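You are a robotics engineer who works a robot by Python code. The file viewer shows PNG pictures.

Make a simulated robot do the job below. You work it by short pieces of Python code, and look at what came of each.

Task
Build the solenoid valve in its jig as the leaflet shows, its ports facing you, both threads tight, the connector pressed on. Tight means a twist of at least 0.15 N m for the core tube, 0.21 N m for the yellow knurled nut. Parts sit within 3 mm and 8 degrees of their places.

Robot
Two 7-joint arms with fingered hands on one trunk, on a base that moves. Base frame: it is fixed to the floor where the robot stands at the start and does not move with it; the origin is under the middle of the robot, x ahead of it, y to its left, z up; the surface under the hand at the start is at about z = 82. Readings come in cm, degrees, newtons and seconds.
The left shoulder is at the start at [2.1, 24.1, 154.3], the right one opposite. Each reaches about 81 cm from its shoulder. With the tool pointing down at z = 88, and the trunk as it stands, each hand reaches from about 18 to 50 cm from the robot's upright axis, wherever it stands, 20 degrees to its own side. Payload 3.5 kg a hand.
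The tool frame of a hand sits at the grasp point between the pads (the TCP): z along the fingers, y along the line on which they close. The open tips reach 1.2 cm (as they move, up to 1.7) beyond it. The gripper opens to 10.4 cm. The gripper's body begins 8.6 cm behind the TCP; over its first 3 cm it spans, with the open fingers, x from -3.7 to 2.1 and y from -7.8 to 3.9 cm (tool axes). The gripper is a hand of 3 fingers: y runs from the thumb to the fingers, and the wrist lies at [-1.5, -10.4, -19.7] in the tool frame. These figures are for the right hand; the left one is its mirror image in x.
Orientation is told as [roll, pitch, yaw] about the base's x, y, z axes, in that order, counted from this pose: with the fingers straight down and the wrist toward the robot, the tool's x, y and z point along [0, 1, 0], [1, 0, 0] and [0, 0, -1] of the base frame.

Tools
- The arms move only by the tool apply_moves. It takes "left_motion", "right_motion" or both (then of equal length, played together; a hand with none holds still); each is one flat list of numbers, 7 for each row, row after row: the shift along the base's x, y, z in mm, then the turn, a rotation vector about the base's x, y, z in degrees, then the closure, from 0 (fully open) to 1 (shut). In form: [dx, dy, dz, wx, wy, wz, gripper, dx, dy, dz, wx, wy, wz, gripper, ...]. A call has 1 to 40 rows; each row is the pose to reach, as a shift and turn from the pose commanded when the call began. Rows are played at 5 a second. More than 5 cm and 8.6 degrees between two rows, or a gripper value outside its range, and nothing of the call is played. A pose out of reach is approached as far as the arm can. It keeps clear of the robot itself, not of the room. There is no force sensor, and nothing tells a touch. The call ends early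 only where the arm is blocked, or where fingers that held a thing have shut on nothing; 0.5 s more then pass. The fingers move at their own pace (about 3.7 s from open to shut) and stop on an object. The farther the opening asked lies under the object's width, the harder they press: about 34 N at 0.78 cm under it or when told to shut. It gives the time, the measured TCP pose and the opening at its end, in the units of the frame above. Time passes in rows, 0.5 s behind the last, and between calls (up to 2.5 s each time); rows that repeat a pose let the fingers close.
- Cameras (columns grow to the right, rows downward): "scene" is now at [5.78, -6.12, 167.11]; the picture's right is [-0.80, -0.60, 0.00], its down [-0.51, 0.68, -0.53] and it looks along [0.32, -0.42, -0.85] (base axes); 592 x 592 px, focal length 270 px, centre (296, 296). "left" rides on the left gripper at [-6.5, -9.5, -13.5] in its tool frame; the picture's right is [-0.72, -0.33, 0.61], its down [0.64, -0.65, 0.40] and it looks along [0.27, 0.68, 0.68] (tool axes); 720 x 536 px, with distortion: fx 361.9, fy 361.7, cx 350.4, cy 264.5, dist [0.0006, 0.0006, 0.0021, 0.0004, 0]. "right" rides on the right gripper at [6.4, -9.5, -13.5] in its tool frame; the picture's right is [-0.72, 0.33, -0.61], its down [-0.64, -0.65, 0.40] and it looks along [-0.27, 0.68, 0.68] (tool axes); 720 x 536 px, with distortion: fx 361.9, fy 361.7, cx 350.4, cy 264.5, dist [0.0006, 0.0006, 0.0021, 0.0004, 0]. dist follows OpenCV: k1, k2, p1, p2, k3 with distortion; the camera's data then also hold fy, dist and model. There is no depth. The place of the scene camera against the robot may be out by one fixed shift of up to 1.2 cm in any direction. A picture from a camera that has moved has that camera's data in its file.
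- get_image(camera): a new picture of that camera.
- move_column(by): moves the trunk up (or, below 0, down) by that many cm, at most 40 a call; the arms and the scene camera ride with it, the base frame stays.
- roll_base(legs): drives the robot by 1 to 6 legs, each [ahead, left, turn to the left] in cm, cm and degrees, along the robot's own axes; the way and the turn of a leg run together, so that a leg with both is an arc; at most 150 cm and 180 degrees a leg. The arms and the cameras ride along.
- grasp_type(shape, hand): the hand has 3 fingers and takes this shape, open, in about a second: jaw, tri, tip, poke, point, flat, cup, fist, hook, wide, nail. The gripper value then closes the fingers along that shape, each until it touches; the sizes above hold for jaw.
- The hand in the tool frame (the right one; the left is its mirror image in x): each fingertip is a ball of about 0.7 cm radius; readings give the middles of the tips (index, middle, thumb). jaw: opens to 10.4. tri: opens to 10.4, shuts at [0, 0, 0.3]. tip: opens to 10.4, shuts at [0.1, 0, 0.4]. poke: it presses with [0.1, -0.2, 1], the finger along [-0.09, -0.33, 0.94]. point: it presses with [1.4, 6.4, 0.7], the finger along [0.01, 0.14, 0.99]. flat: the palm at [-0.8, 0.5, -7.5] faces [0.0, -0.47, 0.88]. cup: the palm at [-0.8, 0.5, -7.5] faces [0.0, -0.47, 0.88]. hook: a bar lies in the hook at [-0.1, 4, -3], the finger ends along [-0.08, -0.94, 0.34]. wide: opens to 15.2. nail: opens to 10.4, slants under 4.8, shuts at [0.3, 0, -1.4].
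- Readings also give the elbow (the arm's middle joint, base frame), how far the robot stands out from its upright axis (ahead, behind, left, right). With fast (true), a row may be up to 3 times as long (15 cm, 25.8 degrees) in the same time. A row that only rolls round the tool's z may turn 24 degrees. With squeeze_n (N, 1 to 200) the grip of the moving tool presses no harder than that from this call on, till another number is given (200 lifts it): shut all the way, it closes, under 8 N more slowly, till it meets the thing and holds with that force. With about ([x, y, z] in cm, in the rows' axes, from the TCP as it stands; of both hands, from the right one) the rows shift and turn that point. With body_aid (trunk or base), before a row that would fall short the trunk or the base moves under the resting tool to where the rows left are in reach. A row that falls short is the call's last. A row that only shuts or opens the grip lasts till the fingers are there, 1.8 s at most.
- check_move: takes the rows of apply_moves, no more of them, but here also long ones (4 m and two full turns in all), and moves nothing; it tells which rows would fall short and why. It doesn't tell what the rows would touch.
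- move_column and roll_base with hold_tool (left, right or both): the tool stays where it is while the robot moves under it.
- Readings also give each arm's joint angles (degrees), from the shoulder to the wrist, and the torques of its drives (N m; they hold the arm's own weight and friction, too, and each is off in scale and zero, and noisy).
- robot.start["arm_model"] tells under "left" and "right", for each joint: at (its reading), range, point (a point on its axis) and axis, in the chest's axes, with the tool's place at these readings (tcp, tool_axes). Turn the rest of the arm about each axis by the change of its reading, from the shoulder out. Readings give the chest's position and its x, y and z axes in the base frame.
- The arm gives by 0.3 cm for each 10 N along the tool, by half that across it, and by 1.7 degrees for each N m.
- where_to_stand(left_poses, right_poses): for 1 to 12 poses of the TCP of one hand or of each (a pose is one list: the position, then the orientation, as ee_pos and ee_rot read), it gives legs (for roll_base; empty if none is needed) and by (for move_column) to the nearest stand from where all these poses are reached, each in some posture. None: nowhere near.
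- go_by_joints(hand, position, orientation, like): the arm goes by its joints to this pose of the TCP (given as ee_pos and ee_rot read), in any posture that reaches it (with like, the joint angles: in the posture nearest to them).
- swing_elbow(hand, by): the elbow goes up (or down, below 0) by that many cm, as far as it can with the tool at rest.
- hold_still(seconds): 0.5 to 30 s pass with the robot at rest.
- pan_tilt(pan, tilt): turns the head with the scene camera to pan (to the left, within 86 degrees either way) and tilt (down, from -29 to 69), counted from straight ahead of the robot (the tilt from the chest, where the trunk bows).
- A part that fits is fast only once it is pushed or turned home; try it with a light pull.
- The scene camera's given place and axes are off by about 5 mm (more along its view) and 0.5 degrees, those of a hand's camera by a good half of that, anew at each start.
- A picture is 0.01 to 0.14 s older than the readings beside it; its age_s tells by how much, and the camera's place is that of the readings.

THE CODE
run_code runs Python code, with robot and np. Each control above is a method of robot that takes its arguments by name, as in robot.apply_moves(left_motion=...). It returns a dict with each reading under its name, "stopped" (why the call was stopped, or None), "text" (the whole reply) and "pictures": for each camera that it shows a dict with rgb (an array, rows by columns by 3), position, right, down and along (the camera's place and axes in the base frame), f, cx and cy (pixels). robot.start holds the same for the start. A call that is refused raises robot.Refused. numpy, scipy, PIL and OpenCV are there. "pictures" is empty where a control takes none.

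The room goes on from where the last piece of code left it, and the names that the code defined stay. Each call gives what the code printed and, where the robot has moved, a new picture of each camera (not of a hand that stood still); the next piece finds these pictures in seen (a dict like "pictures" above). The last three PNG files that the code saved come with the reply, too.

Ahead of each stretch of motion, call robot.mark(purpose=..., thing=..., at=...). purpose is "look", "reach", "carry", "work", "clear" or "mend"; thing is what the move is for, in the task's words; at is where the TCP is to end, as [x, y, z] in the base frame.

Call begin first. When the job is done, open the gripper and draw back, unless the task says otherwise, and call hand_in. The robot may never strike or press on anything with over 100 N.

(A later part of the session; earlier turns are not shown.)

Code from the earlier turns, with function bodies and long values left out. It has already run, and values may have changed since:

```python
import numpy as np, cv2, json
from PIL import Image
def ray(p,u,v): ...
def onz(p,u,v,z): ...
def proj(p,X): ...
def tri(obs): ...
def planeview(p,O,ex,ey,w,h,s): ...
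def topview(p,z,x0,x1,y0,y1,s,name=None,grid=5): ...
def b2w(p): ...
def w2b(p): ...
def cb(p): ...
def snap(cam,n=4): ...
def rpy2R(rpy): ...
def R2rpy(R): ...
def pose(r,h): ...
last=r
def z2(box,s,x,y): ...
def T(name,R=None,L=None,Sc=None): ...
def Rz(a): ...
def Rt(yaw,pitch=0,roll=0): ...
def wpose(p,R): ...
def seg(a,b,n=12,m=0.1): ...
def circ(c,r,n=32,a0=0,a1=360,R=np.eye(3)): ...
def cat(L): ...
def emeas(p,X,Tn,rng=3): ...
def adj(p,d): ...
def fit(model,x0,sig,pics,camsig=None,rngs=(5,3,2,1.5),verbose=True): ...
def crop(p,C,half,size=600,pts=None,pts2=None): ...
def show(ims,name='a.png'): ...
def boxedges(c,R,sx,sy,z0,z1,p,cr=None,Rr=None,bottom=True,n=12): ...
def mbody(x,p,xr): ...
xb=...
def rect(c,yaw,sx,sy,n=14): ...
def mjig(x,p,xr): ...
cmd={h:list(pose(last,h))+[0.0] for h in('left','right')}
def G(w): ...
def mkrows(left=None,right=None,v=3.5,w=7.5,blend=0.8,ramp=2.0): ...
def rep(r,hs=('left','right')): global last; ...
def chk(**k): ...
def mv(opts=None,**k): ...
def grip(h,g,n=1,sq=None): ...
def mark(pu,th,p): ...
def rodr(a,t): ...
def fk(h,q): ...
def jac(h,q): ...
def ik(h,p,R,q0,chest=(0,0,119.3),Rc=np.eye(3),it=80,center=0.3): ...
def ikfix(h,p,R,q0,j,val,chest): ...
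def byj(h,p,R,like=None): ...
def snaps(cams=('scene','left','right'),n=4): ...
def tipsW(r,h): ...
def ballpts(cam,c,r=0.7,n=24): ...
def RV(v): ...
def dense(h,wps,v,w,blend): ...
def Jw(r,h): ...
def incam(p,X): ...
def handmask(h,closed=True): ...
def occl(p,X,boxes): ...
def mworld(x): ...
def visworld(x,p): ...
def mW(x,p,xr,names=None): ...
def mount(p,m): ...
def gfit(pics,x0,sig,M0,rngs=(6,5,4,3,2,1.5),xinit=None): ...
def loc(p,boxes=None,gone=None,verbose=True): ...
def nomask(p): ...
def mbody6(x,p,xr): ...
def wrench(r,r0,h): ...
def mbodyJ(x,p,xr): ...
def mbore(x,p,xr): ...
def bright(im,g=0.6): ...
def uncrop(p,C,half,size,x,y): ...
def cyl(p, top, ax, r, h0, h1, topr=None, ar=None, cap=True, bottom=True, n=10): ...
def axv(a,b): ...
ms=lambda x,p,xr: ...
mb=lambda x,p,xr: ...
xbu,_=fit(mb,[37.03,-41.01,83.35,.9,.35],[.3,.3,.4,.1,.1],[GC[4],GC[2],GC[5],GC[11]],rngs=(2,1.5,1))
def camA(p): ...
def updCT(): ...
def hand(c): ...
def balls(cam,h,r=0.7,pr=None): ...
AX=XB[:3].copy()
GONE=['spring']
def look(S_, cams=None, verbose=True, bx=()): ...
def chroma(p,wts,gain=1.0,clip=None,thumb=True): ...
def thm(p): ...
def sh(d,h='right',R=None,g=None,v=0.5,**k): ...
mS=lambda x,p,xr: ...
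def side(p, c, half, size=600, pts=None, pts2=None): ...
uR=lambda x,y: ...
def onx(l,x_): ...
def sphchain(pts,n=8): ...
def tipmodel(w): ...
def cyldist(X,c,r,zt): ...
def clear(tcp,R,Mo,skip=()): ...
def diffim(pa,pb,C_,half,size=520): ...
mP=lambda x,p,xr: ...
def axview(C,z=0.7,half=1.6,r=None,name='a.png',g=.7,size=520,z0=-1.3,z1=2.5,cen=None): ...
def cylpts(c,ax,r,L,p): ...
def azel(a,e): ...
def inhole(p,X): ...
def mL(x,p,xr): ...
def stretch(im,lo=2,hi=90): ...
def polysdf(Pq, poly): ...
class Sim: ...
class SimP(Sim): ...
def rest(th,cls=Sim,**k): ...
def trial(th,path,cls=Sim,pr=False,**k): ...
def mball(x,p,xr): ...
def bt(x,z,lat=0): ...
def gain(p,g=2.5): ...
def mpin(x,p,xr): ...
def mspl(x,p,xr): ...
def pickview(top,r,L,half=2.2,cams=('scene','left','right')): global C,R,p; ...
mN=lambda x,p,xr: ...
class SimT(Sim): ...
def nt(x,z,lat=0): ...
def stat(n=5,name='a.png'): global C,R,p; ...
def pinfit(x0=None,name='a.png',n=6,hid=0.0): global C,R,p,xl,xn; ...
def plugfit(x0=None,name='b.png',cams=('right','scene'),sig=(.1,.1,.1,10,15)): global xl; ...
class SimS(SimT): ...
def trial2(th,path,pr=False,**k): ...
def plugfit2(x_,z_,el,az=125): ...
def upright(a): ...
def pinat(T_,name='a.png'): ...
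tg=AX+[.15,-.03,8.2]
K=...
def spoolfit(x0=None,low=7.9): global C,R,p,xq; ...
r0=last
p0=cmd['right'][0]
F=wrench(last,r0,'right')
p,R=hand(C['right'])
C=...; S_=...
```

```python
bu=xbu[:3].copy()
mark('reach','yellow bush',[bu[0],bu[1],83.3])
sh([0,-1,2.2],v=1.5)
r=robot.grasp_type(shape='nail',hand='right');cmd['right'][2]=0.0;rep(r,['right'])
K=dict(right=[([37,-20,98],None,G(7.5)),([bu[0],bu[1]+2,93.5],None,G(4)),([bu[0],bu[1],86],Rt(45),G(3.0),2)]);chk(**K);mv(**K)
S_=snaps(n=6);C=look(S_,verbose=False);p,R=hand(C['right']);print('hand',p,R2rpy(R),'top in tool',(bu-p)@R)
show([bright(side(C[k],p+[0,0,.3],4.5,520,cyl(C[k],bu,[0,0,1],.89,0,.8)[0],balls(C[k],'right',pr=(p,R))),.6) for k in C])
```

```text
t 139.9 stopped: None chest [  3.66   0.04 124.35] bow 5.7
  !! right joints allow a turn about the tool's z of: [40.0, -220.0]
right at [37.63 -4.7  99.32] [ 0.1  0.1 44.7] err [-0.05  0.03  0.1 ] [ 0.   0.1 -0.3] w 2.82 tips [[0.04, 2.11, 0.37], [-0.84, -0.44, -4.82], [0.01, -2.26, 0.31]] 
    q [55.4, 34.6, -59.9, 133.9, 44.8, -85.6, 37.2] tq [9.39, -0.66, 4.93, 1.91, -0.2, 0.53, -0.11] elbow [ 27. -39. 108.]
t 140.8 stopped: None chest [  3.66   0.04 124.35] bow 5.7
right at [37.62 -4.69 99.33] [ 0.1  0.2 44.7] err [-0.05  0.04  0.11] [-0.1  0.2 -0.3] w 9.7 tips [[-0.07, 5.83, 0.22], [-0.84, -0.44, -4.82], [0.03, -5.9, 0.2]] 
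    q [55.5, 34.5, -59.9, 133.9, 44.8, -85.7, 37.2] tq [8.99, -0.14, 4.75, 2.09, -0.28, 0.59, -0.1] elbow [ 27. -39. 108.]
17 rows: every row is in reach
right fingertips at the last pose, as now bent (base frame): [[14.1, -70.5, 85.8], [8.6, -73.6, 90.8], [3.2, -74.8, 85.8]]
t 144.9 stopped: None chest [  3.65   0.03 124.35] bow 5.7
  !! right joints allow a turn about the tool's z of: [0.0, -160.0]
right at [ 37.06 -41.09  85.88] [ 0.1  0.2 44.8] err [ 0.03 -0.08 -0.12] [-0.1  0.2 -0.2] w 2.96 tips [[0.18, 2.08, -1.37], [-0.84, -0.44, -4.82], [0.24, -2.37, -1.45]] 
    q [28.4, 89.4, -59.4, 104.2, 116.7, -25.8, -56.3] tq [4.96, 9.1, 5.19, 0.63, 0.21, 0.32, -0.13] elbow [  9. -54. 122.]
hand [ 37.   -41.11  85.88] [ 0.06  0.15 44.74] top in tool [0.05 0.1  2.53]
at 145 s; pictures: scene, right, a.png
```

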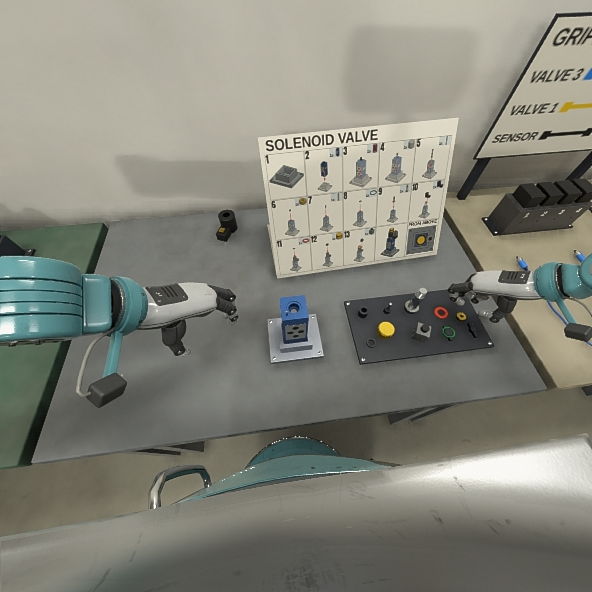

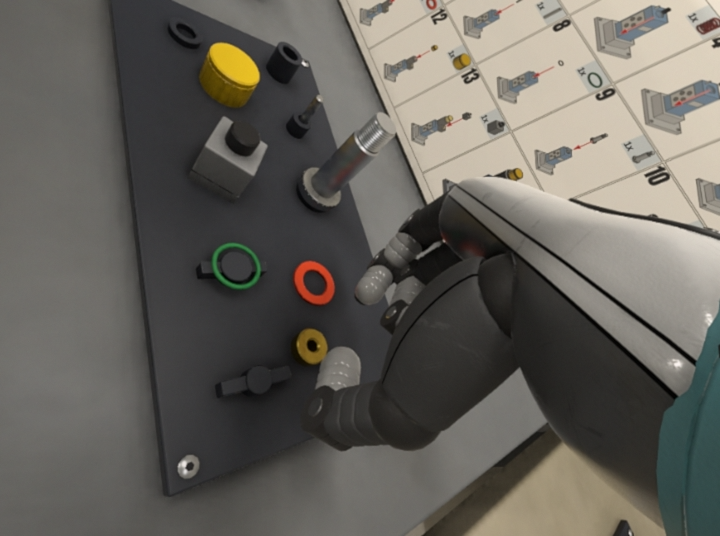

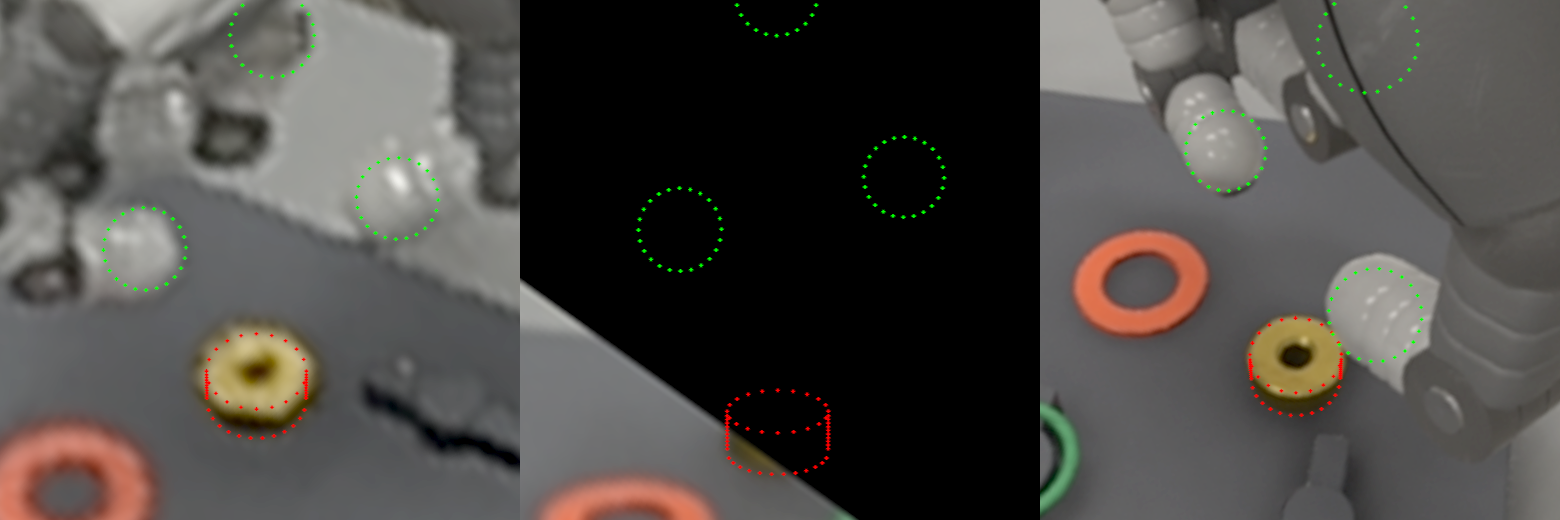

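```python
import inspect
print(cmd['right'][0], R2rpy(cmd['right'][1]), cmd['right'][2])
```

```text
[ 37.03 -41.01  86.  ] [ 0.  0. 45.] 0.7115384615384616
at 145 s; pictures: none, as the robot has not moved
```

```python
print(bu); pickview(np.array(bu),.89,.8,half=4)
Image.fromarray(C['right']['rgb'].astype(np.uint8)).save('b.png')
print(last['text'])
```

```text
[ 37.03 -41.01  83.35]
hand [ 37.   -41.11  85.88] [ 0.06  0.15 44.73] top in tool [0.05 0.1  2.53]
time: 144.9
left_ee_pos: [26.44, -24.04, 96.72]
left_ee_rot: [0.0, 0.0, -78.4]
left_gripper_width: 6.9
left_shape: jaw
left_fingertips: [[-0.61, 4.12, 0.41], [1.16, 4.23, 0.5], [0.05, -4.24, 0.24]]
left_joint angles: [87.0, 54.3, -100.6, 140.1, 49.3, -52.6, 41.5]
left_joint torques: [6.64, 0.41, 6.04, 1.2, -0.2, 0.38, 0.05]
left_elbow: [32.82, 12.98, 120.77]
right_ee_pos: [8.7, -72.65, 85.88]
right_ee_rot: [0.1, 0.2, 21.2]
right_gripper_width: 2.96
right_shape: nail
right_fingertips: [[0.18, 2.08, -1.37], [-0.84, -0.44, -4.82], [0.24, -2.37, -1.45]]
right_joint angles: [28.4, 89.4, -59.4, 104.2, 116.7, -25.8, -56.3]
right_joint torques: [4.96, 9.1, 5.19, 0.63, 0.21, 0.32, -0.13]
right_elbow: [-22.46, -72.75, 122.35]
right joints allow a turn about the tool's z of: [0.0, -160.0]
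trunk travel left (down, up): [-33.7, 41.7]
robot x, y, heading: [-8.44, -19.78, -23.5]
stands out: [41.5, 24.0, 53.4, 60.1]
chest position: [-5.45, -21.59, 124.35]
chest axes: [[0.915, -0.3911, -0.0989], [0.393, 0.9195, 0.0], [0.0909, -0.0389, 0.9951]]
head pan, tilt: [-8.0, 58.0]
at 145 s; pictures: a.png, b.png
```

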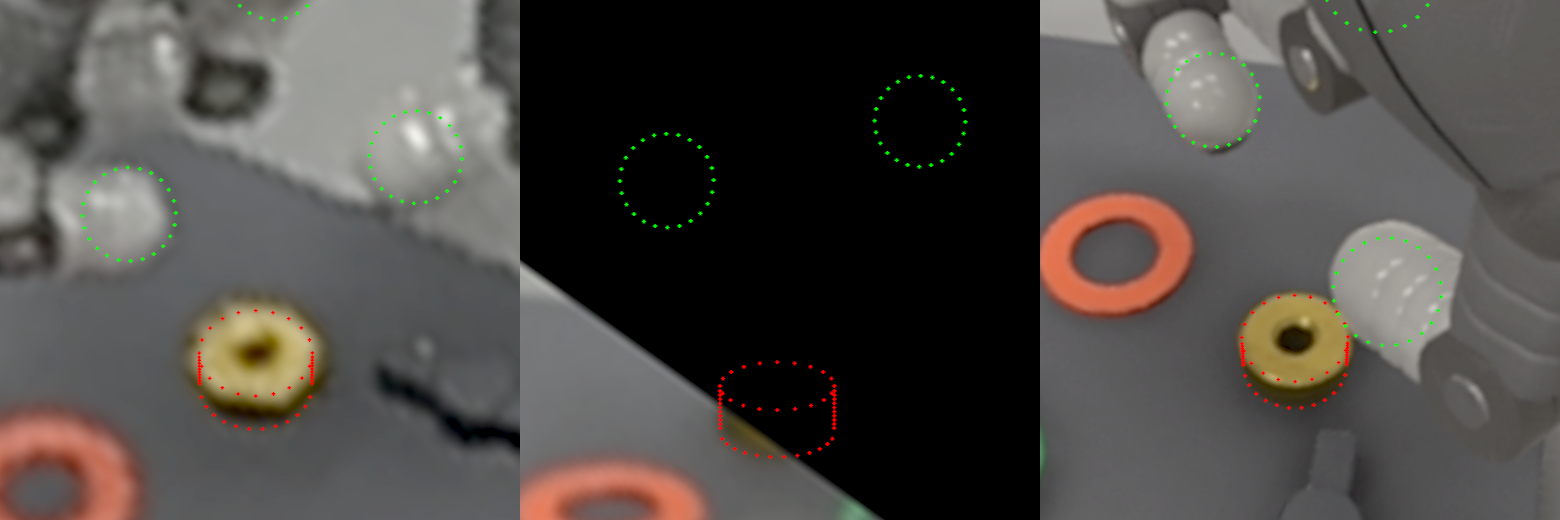

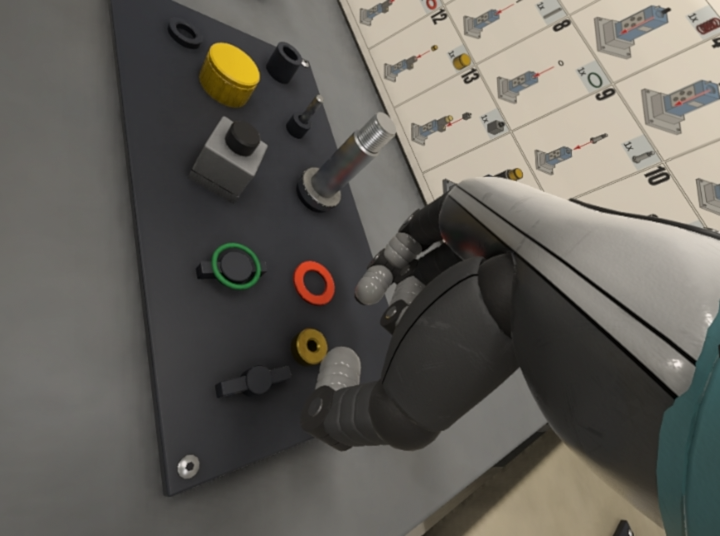

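```python
c=C['right']
show([bright(crop(c,(200,330,310,420),7)[0] if isinstance(crop(c,(200,330,310,420),7),tuple) else crop(c,(200,330,310,420),7),.5)],'a.png')
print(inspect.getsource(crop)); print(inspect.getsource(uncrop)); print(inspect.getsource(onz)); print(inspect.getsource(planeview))
print([j['range'] for j in robot.start['arm_model']['right']['joints']] if 'joints' in robot.start['arm_model']['right'] else robot.start['arm_model']['right'])
```

```text
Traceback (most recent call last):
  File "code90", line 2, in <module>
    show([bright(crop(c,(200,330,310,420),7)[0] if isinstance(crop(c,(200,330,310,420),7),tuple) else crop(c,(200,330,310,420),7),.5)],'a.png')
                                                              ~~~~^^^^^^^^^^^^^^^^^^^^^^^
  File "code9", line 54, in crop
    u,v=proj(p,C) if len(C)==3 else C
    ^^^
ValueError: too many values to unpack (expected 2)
at 145 s; pictures: none, as the robot has not moved
```

```python
def topview(c,cen,z,half,size=600,grid=1):
    s=size/2/half
    im=planeview(c,np.array([cen[0]+half,cen[1]+half,z]),[0,-1,0],[-1,0,0],2*half+1e-6,2*half+1e-6,s).copy()
    im=bright(im,.55)
    for x in np.arange(np.ceil(cen[0]-half),cen[0]+half,grid):
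        for y in np.arange(np.ceil(cen[1]-half),cen[1]+half,grid):
            cv2.circle(im,(int((cen[1]+half-y)*s),int((cen[0]+half-x)*s)),1,(255,0,0),-1)
        cv2.putText(im,'%g'%x,(2,int((cen[0]+half-x)*s)),0,.4,(255,255,0))
    for y in np.arange(np.ceil(cen[1]-half),cen[1]+half,grid): cv2.putText(im,'%g'%y,(int((cen[1]+half-y)*s)-10,12),0,.4,(255,255,0))
    return im
show([topview(C['right'],(35.5,-40),83.3,6,700),topview(C['scene'],(35.5,-40),83.3,6,700)],'a.png')
show([bright(crop(C['right'],(378,285),45,700),.6),bright(crop(C['right'],(335,390),65,700),.6)],'b.png')
show([bright(side(C['scene'],p+[0,0,2],7,700),.6),bright(crop(C['left'],(360,268),360,700),.6)],'c.png')
```

```text
at 145 s; pictures: a.png, b.png, c.png
```

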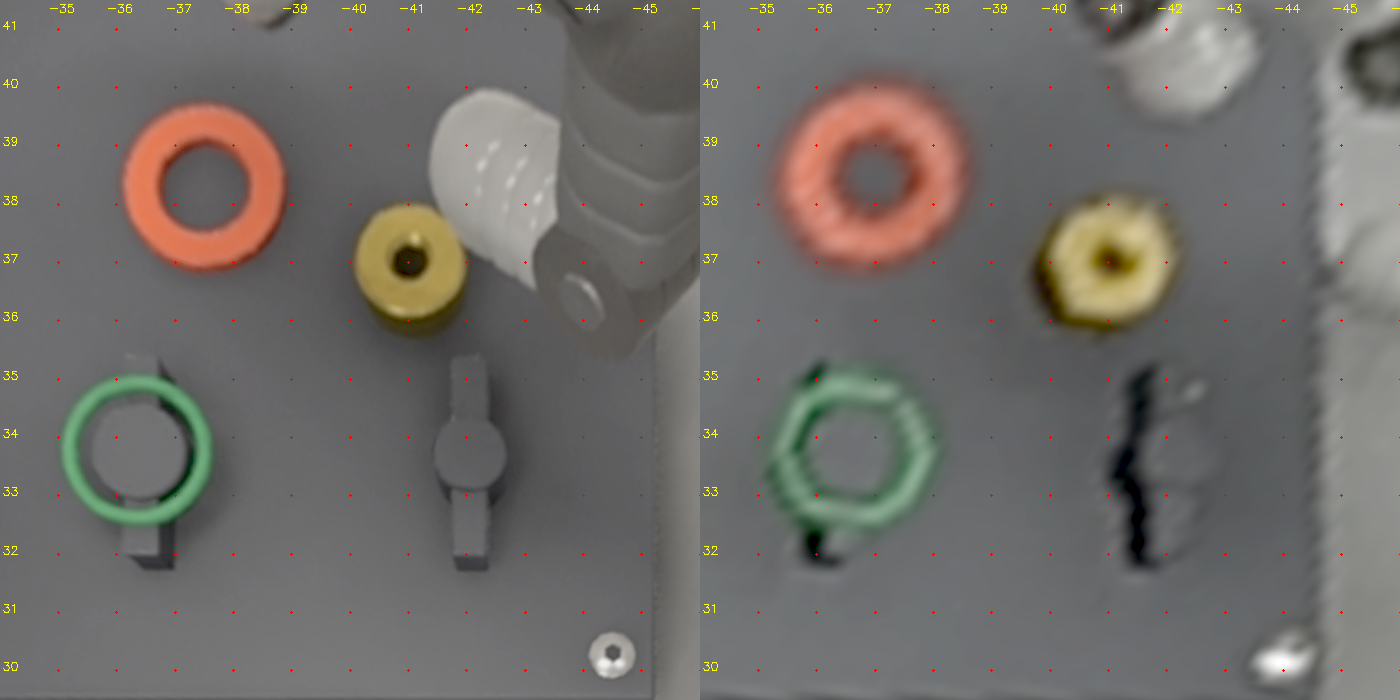

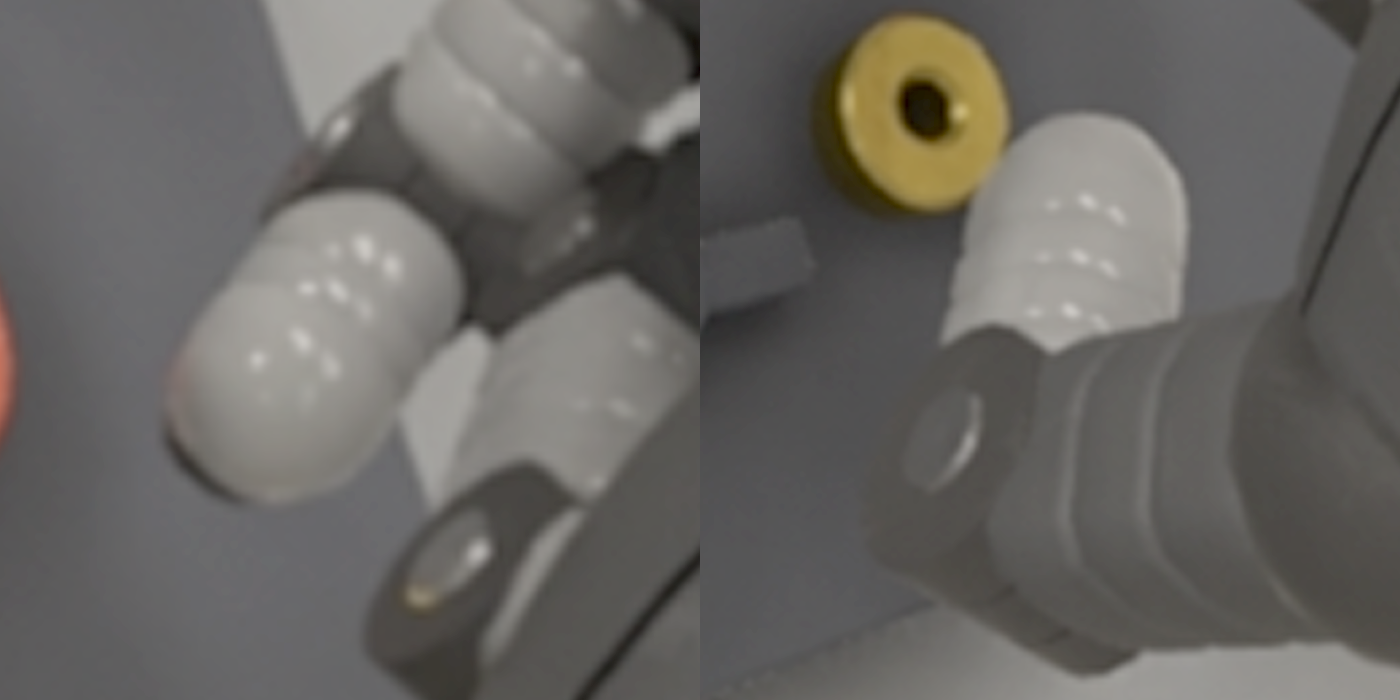

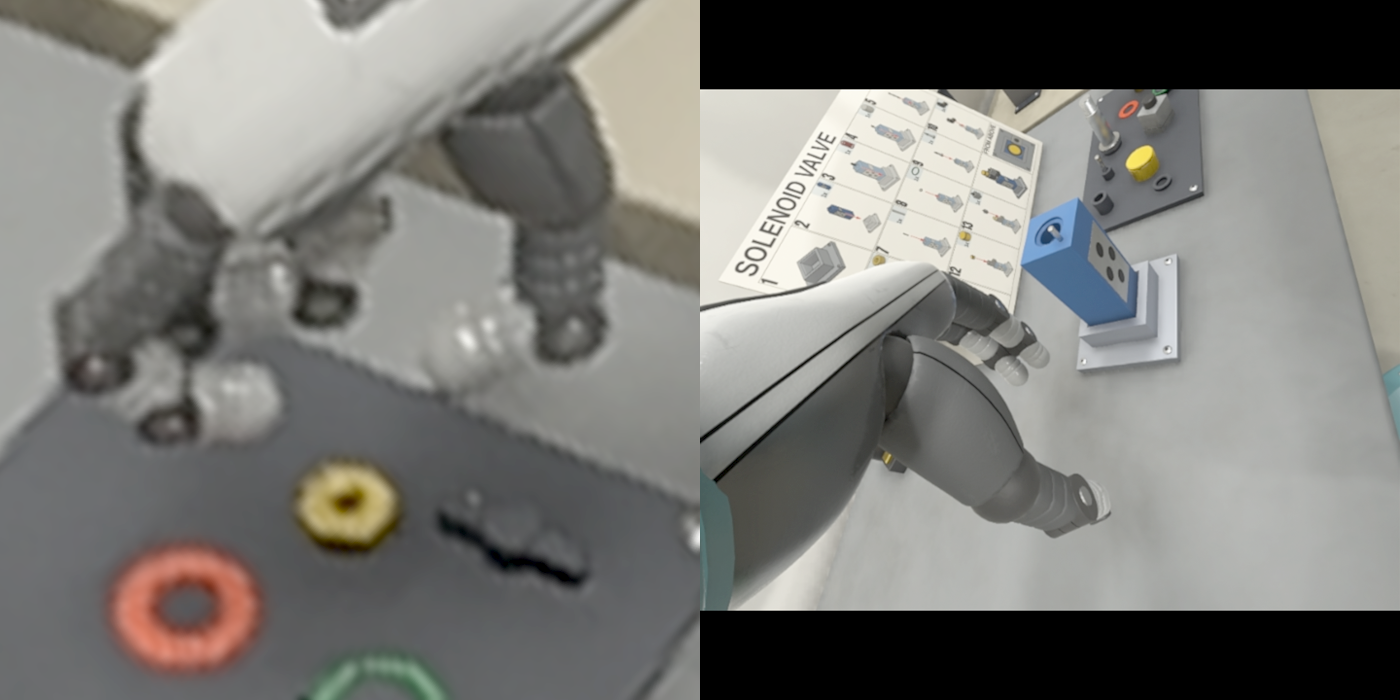

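```python
def mb(x,q,xr): return cat([cyl(q,x[:3],[0,0,1],x[3],0.08,x[4]-.1,cap=False,bottom=False,n=4),circ(x[:3],x[5],28),cyl(q,x[:3],[0,0,1],x[3],0,x[4],cap=False,n=1)])
x,_=fit(mb,[37.03,-41.01,83.3,.92,.7,.9],[.2,.2,.2,.1,.3,.1],[C['right'],C['scene']],rngs=(3,2,1.5,1))
x,_=fit(mb,[37.03,-41.01,83.3,.92,.7,.9],[.2,.2,.001,.1,.3,.1],[C['right']],rngs=(3,2,1.5,1))
show([bright(side(C['right'],bu,1.6,700),.5),bright(side(C['right'],bu,1.6,700,mb(x,C['right'],x)[0]),.5)])
chk(right=[((37.25,-40.85,84),Rt(88),None),((37.25,-40.85,81.9),Rt(88),None)])
print(C['right']['position'])
```

```text
x [37.029, -41.028, 83.299, 0.915, 0.677, 0.942] sd [0.023, 0.009, 0.034, 0.018, 0.047, 0.008]
  cam 0 [ 0. -0.  0.  0. -0. -0.] inl 45/50 rms 0.26
  cam 1 [-0.  0. -0.  0.  0. -0.] inl 49/50 rms 0.16
x [37.028, -41.028, 83.3, 0.92, 0.67, 0.941] sd [0.013, 0.01, 0.001, 0.018, 0.052, 0.009]
  cam 0 [ 0.  0. -0.  0.  0.  0.] inl 45/50 rms 0.24
9 rows: every row is in reach
right fingertips at the last pose, as now bent (base frame): [[9.7, -70.5, 83.3], [9.6, -73.3, 86.7], [7.8, -74.6, 83.4]]
[ 25.78 -43.25  99.3 ]
at 145 s; pictures: scene, a.png
```

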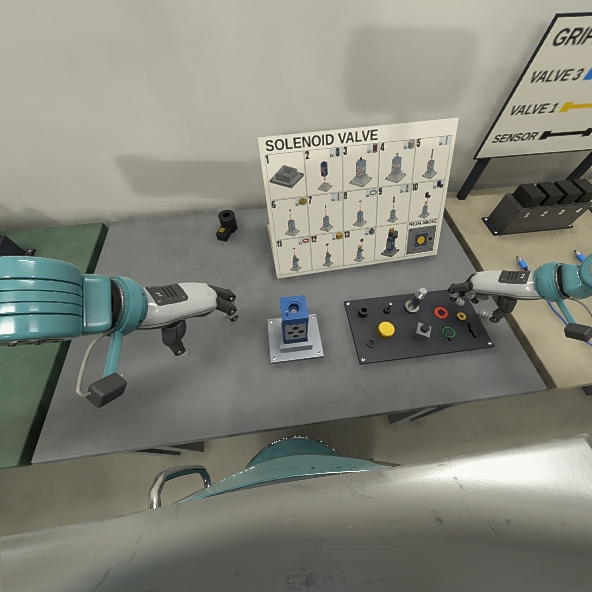

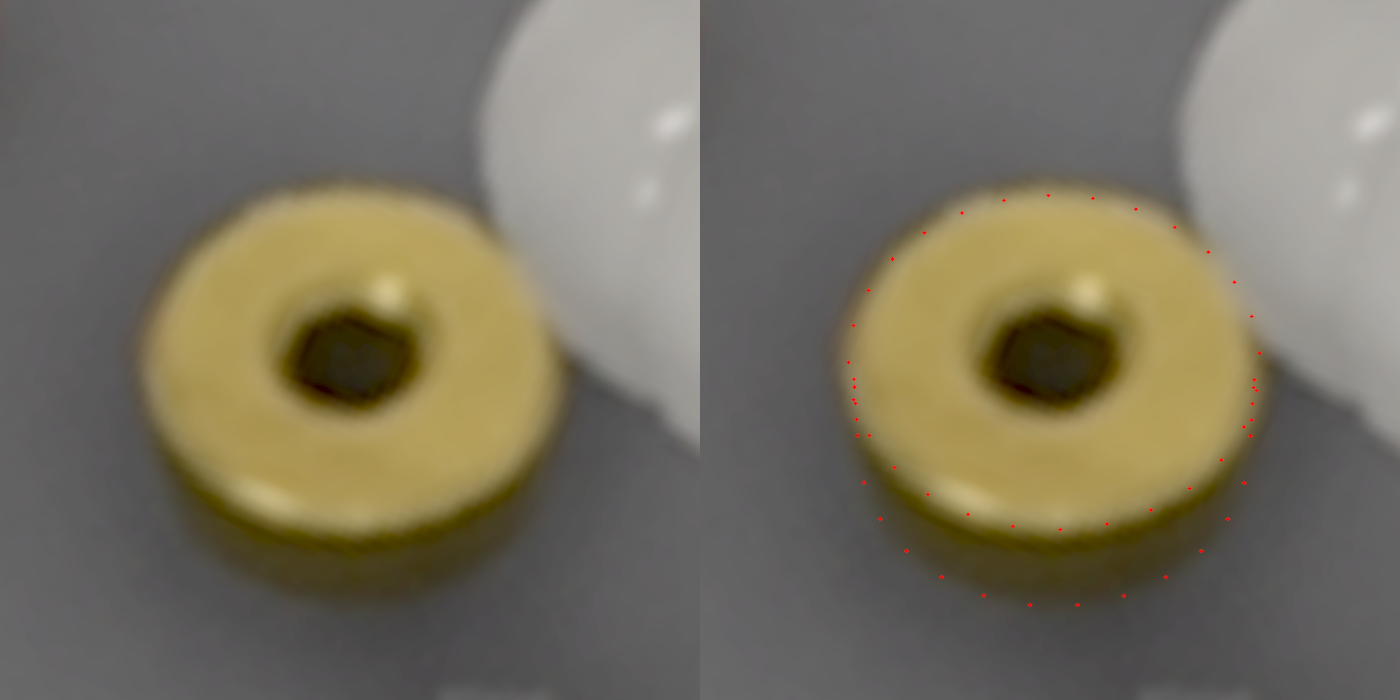

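```python
bu=np.array([37.03,-41.03,83.32])
mark('reach','yellow bush',(37.33,-40.86,82.0))
r=mv(right=[((37.33,-40.86,84.2),Rt(88),None),((37.33,-40.86,82.55),None,None,0.8)])
r0=last
pickview(bu,.93,.75,half=3.5)
```

```text
t 147.2 stopped: None chest [  3.65   0.04 124.36] bow 5.7
  !! right joints allow a turn about the tool's z of: [50.0, -110.0]
right at [ 37.32 -40.95  82.77] [ 0.1 -0.1 88. ] err [-0.01 -0.09  0.22] [0.1 0.1 0. ] w 3.01 tips [[0.26, 2.18, -1.43], [-0.97, -0.41, -4.69], [0.24, -2.37, -1.45]] 
    q [37.9, 72.0, -58.1, 80.5, 119.1, -64.3, -99.8] tq [6.67, 7.98, 4.94, 0.78, 0.43, 0.01, -0.07] elbow [ 14. -52. 115.]
hand [ 37.33 -41.11  82.59] [ 0.08 -0.13 87.97] top in tool [ 0.31  0.07 -0.73]
at 147 s; pictures: scene, right, a.png
```

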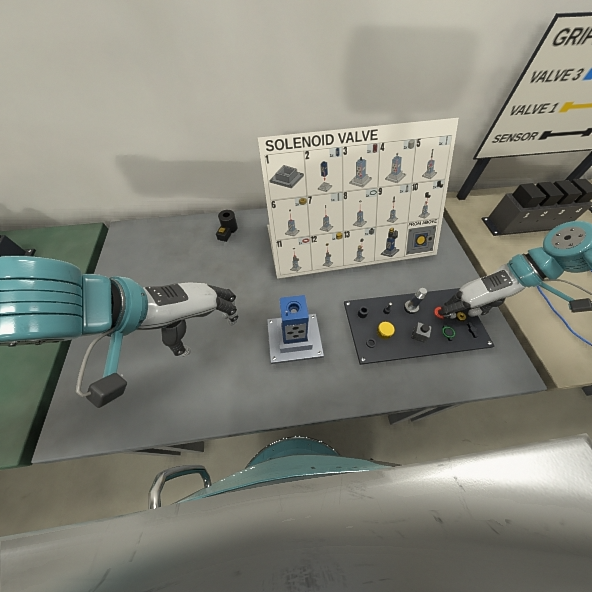

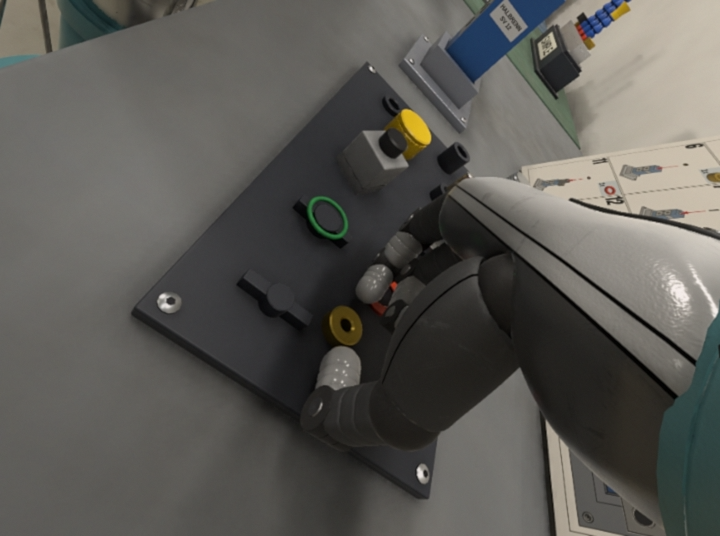

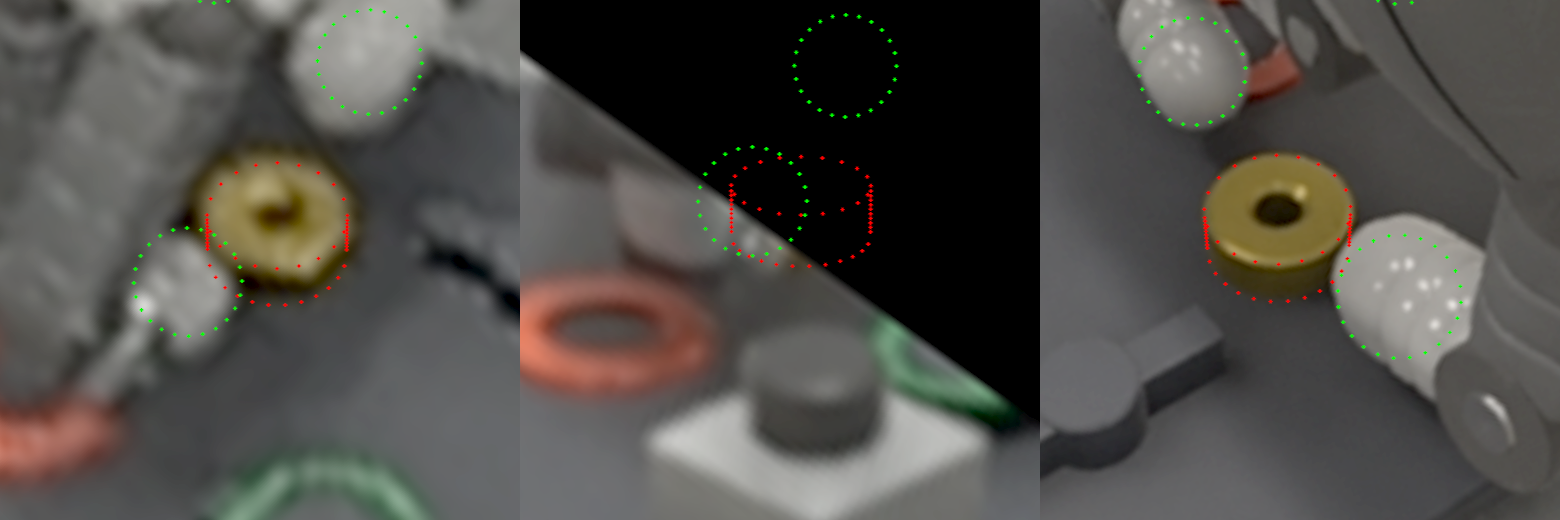

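```python
sh((-0.03,0.1,-0.55),v=0.3);print(wrench(last,r0,'right'))
pickview(bu,.93,.75,half=3.5,cams=('scene','right'))
```

```text
t 148.3 stopped: None chest [  3.64   0.05 124.36] bow 5.7
  !! right joints allow a turn about the tool's z of: [50.0, -110.0]
right at [ 37.39 -40.8   82.16] [ 0.1 -0.1 88. ] err [ 0.09 -0.04  0.16] [0.1 0.1 0. ] w 3.06 tips [[0.26, 2.18, -1.43], [-0.97, -0.41, -4.69], [0.24, -2.37, -1.45]] 
    q [37.6, 71.2, -58.2, 79.8, 118.9, -64.0, -100.1] tq [5.97, 8.05, 4.46, 0.42, 0.22, 0.05, -0.17] elbow [ 14. -51. 115.]
[-0.1  0.4  1.7]
hand [ 37.35 -40.95  82.03] [ 0.11 -0.17 87.89] top in tool [ 0.32 -0.08 -1.29]
at 148 s; pictures: scene, right, a.png
```

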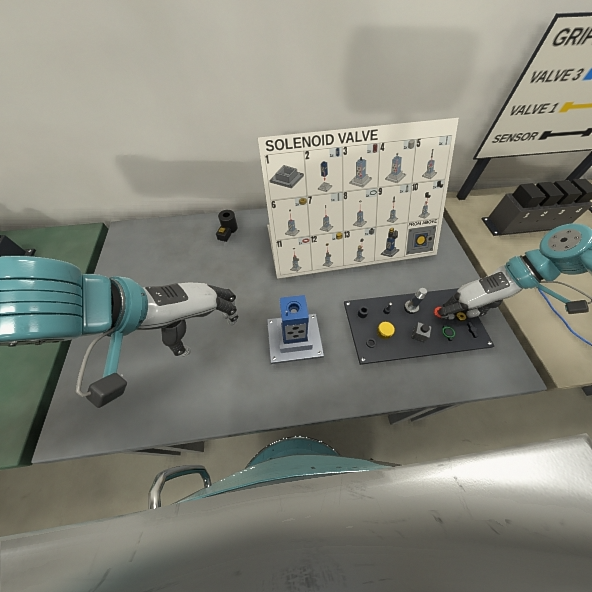

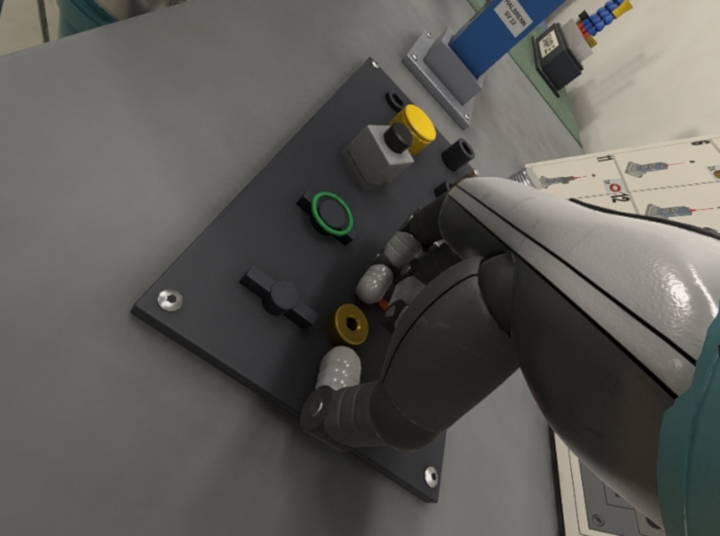

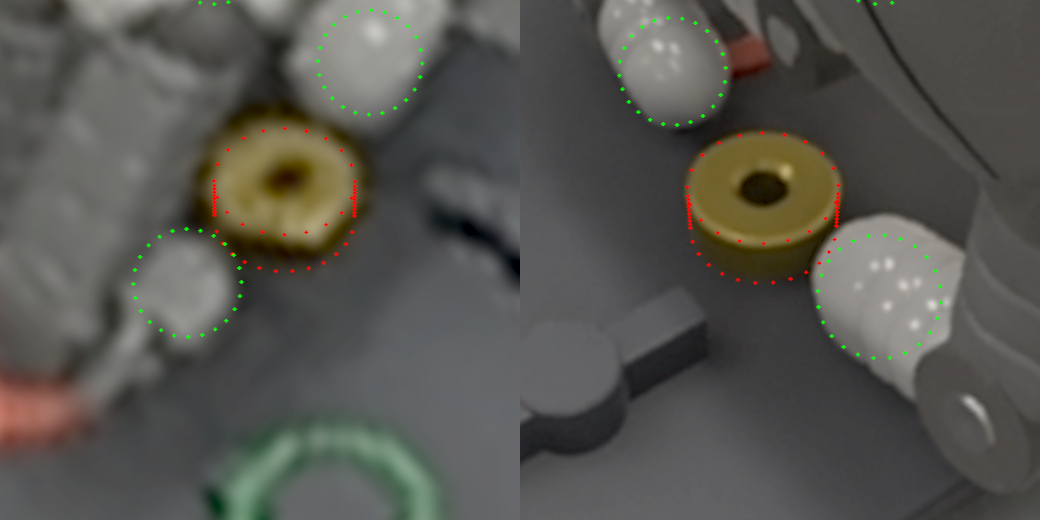

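```python
sh((0,0,-0.2),v=0.2);print(wrench(last,r0,'right'))
pickview(bu,.93,.75,half=3.5,cams=('scene','right'))
```

```text
t 148.8 stopped: None chest [  3.61   0.07 124.37] bow 5.7
  !! right joints allow a turn about the tool's z of: [50.0, -110.0]
right at [ 37.26 -40.72  81.98] [ 0.1 -0.2 87.9] err [-0.04  0.04  0.18] [ 0.2  0.1 -0.1] w 3.07 tips [[0.26, 2.18, -1.43], [-0.97, -0.41, -4.69], [0.24, -2.37, -1.45]] 
    q [37.5, 71.1, -58.2, 79.6, 118.9, -64.0, -100.2] tq [4.95, 7.0, 3.78, 0.24, -0.11, 0.4, -0.25] elbow [ 14. -52. 115.]
[-1.1 -0.1  6.3]
hand [ 37.35 -40.92  81.98] [ 0.05 -0.2  87.87] top in tool [ 0.32 -0.12 -1.34]
at 149 s; pictures: scene, a.png
```

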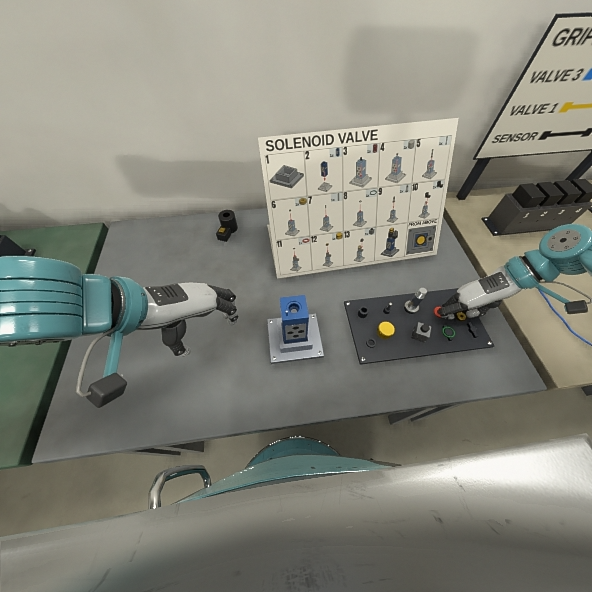

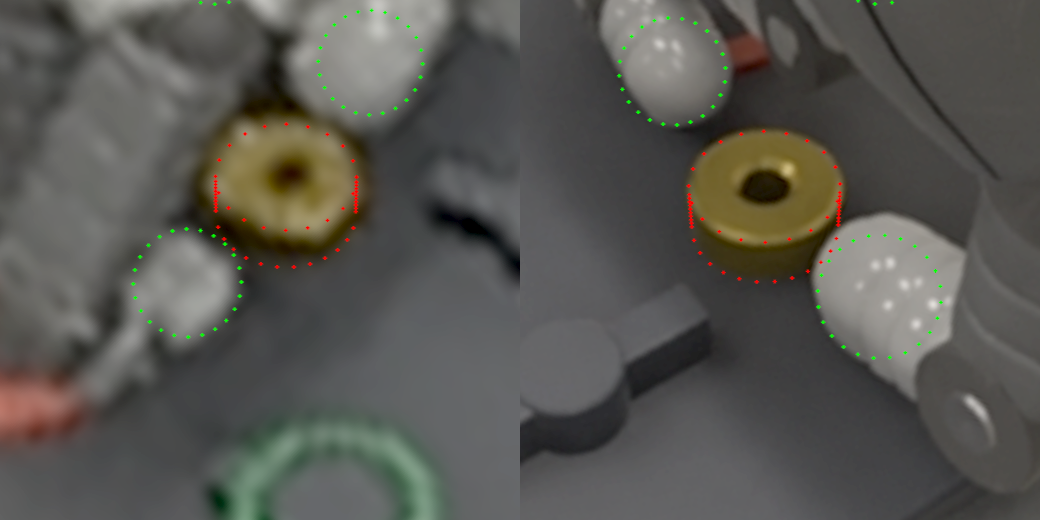

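```python
grip('right',1.0,n=1,sq=5);print(wrench(last,r0,'right'))
GONE.append('bush')
pickview(bu,.93,.75,half=3.5,cams=('scene','right'))
```

```text
t 150.7 stopped: None chest [  3.63   0.07 124.36] bow 5.7
  !! right joints allow a turn about the tool's z of: [50.0, -110.0]
right at [ 37.49 -40.79  82.  ] [ 0.1 -0.3 87.9] err [ 0.19 -0.03  0.2 ] [ 0.3  0.1 -0.1] w 1.42 tips [[0.26, 1.29, -1.33], [-0.88, -0.35, -5.27], [0.32, -1.44, -1.56]] 
    q [37.5, 71.0, -58.1, 79.5, 119.0, -64.0, -100.2] tq [5.31, 7.87, 3.28, 0.32, -0.28, -0.18, -0.16] elbow [ 14. -52. 115.]
[1.4 1.1 4.5]
hand [ 37.46 -40.89  81.98] [ 0.07 -0.31 87.82] top in tool [ 0.42 -0.15 -1.35]
at 151 s; pictures: scene, right, a.png
```

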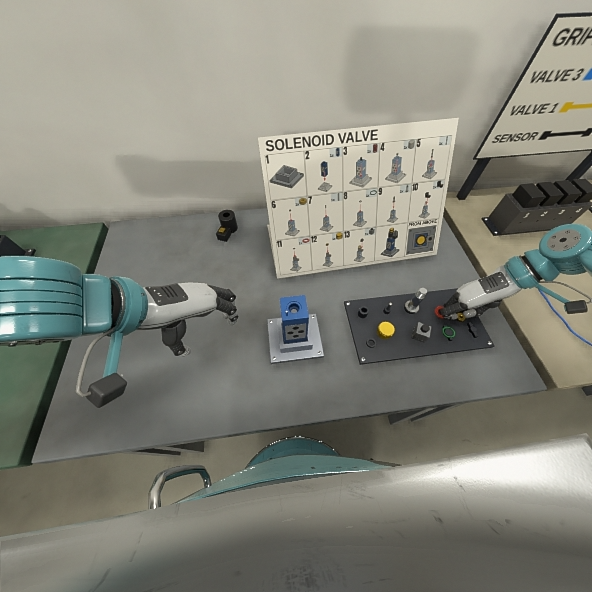

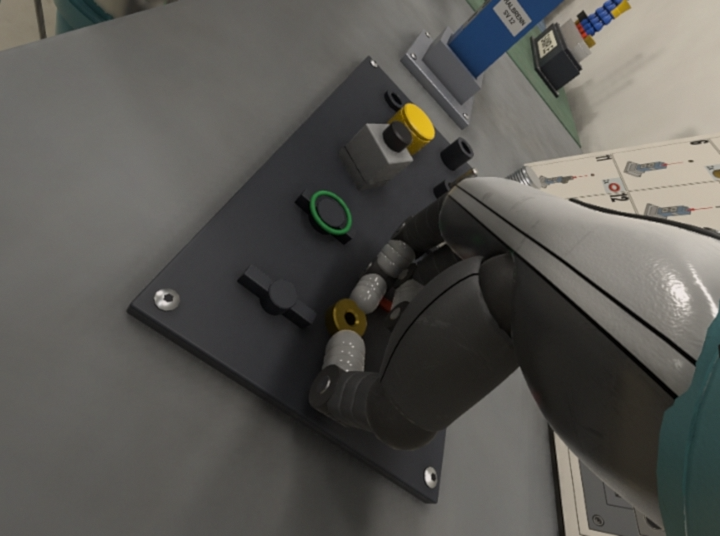

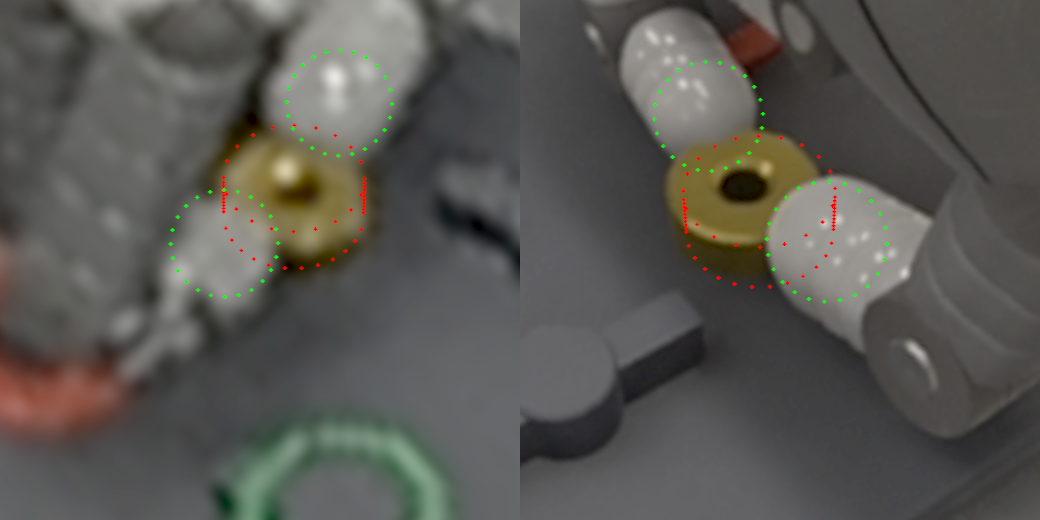

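```python
def bushfit(x0,cams=('right','scene'),name='a.png',sig=None,new=True):
    global C,p,R,xb
    if new: C=look(snaps(n=6),verbose=False);p,R=hand(C['right'])
    def geo(x): a=R@RV([x[3],x[4],0])@[0,0,-1.];return p+R@x[:3],a
    def m(x,q,xr):
        t,a=geo(x);P,T=cat([cyl(q,t,a,.93,0,.68,n=4),circ(t-.06*a,.31,12,R=upright(a+1e-6).T)])
        t,a=geo(xr);Pr=cat([cyl(q,t,a,.93,0,.68,n=4),circ(t-.06*a,.31,12,R=upright(a+1e-6).T)])[0]
        ok=np.ones(len(P),bool)
        for b in (p+np.array(last['right_fingertips'])@R.T)[[0,2]]:
            d=Pr-q['position'];d/=np.linalg.norm(d,axis=1)[:,None];ok&=np.linalg.norm(np.cross(b-q['position'],d),axis=1)>.8
        return P[ok],T[ok]
    xb,_=fit(m,x0,sig or [.2,.2,.15,8,8],[C[k] for k in cams],rngs=(4,3,2,1.5,1))
    t,a=geo(xb);print('top',t,'axis',np.degrees(a[:2]),'bottom-AX',t-.76*a-AX)
    show([bright(side(C[k],t,2.4,520,m(xb,C[k],xb)[0],circ(AX,.955)[0]),.6) for k in cams],name);return t,a
bushfit([.55,0,-1.35,0,0],new=False,name='b.png')
mark('carry','yellow bush',AX+[0,0,-.5])
sh((0,0,1.8),v=0.8)
t,a=bushfit(xb)
```

```text
x [0.541, 0.039, -1.343, -0.645, -2.536] sd [0.018, 0.029, 0.036, 2.717, 1.887]
  cam 0 [-0.  0. -0. -0.  0.  0.] inl 26/31 rms 0.24
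  cam 1 [ 0. -0.  0. -0. -0.  0.] inl 32/35 rms 0.26
top [ 36.92 -40.83  83.32] axis [-2.5  -0.86] bottom-AX [ -0.36 -37.06 -12.81]
t 152.0 stopped: None chest [  3.65   0.04 124.36] bow 5.7
  !! right joints allow a turn about the tool's z of: [50.0, -110.0]
right at [ 37.21 -40.77  83.65] [ 0.  -0.1 87.9] err [-0.09 -0.01  0.05] [ 0.1 -0.  -0.1] w 1.36 tips [[0.26, 1.29, -1.33], [-0.83, -0.29, -5.25], [0.27, -1.55, -1.49]] 
    q [37.9, 73.2, -57.4, 82.4, 119.0, -64.5, -98.3] tq [7.28, 8.66, 5.04, 0.71, 0.53, -0.18, -0.09] elbow [ 13. -52. 116.]
x [0.544, -0.0, -1.296, -1.969, -4.22] sd [0.02, 0.032, 0.04, 2.514, 1.999]
  cam 0 [ 0.  0.  0.  0. -0. -0.] inl 30/34 rms 0.24
  cam 1 [-0. -0.  0. -0.  0. -0.] inl 30/35 rms 0.33
top [ 36.73 -40.93  84.82] axis [-4.26 -1.92] bottom-AX [ -0.53 -37.14 -11.31]
at 152 s; pictures: scene, right, b.png, a.png
```

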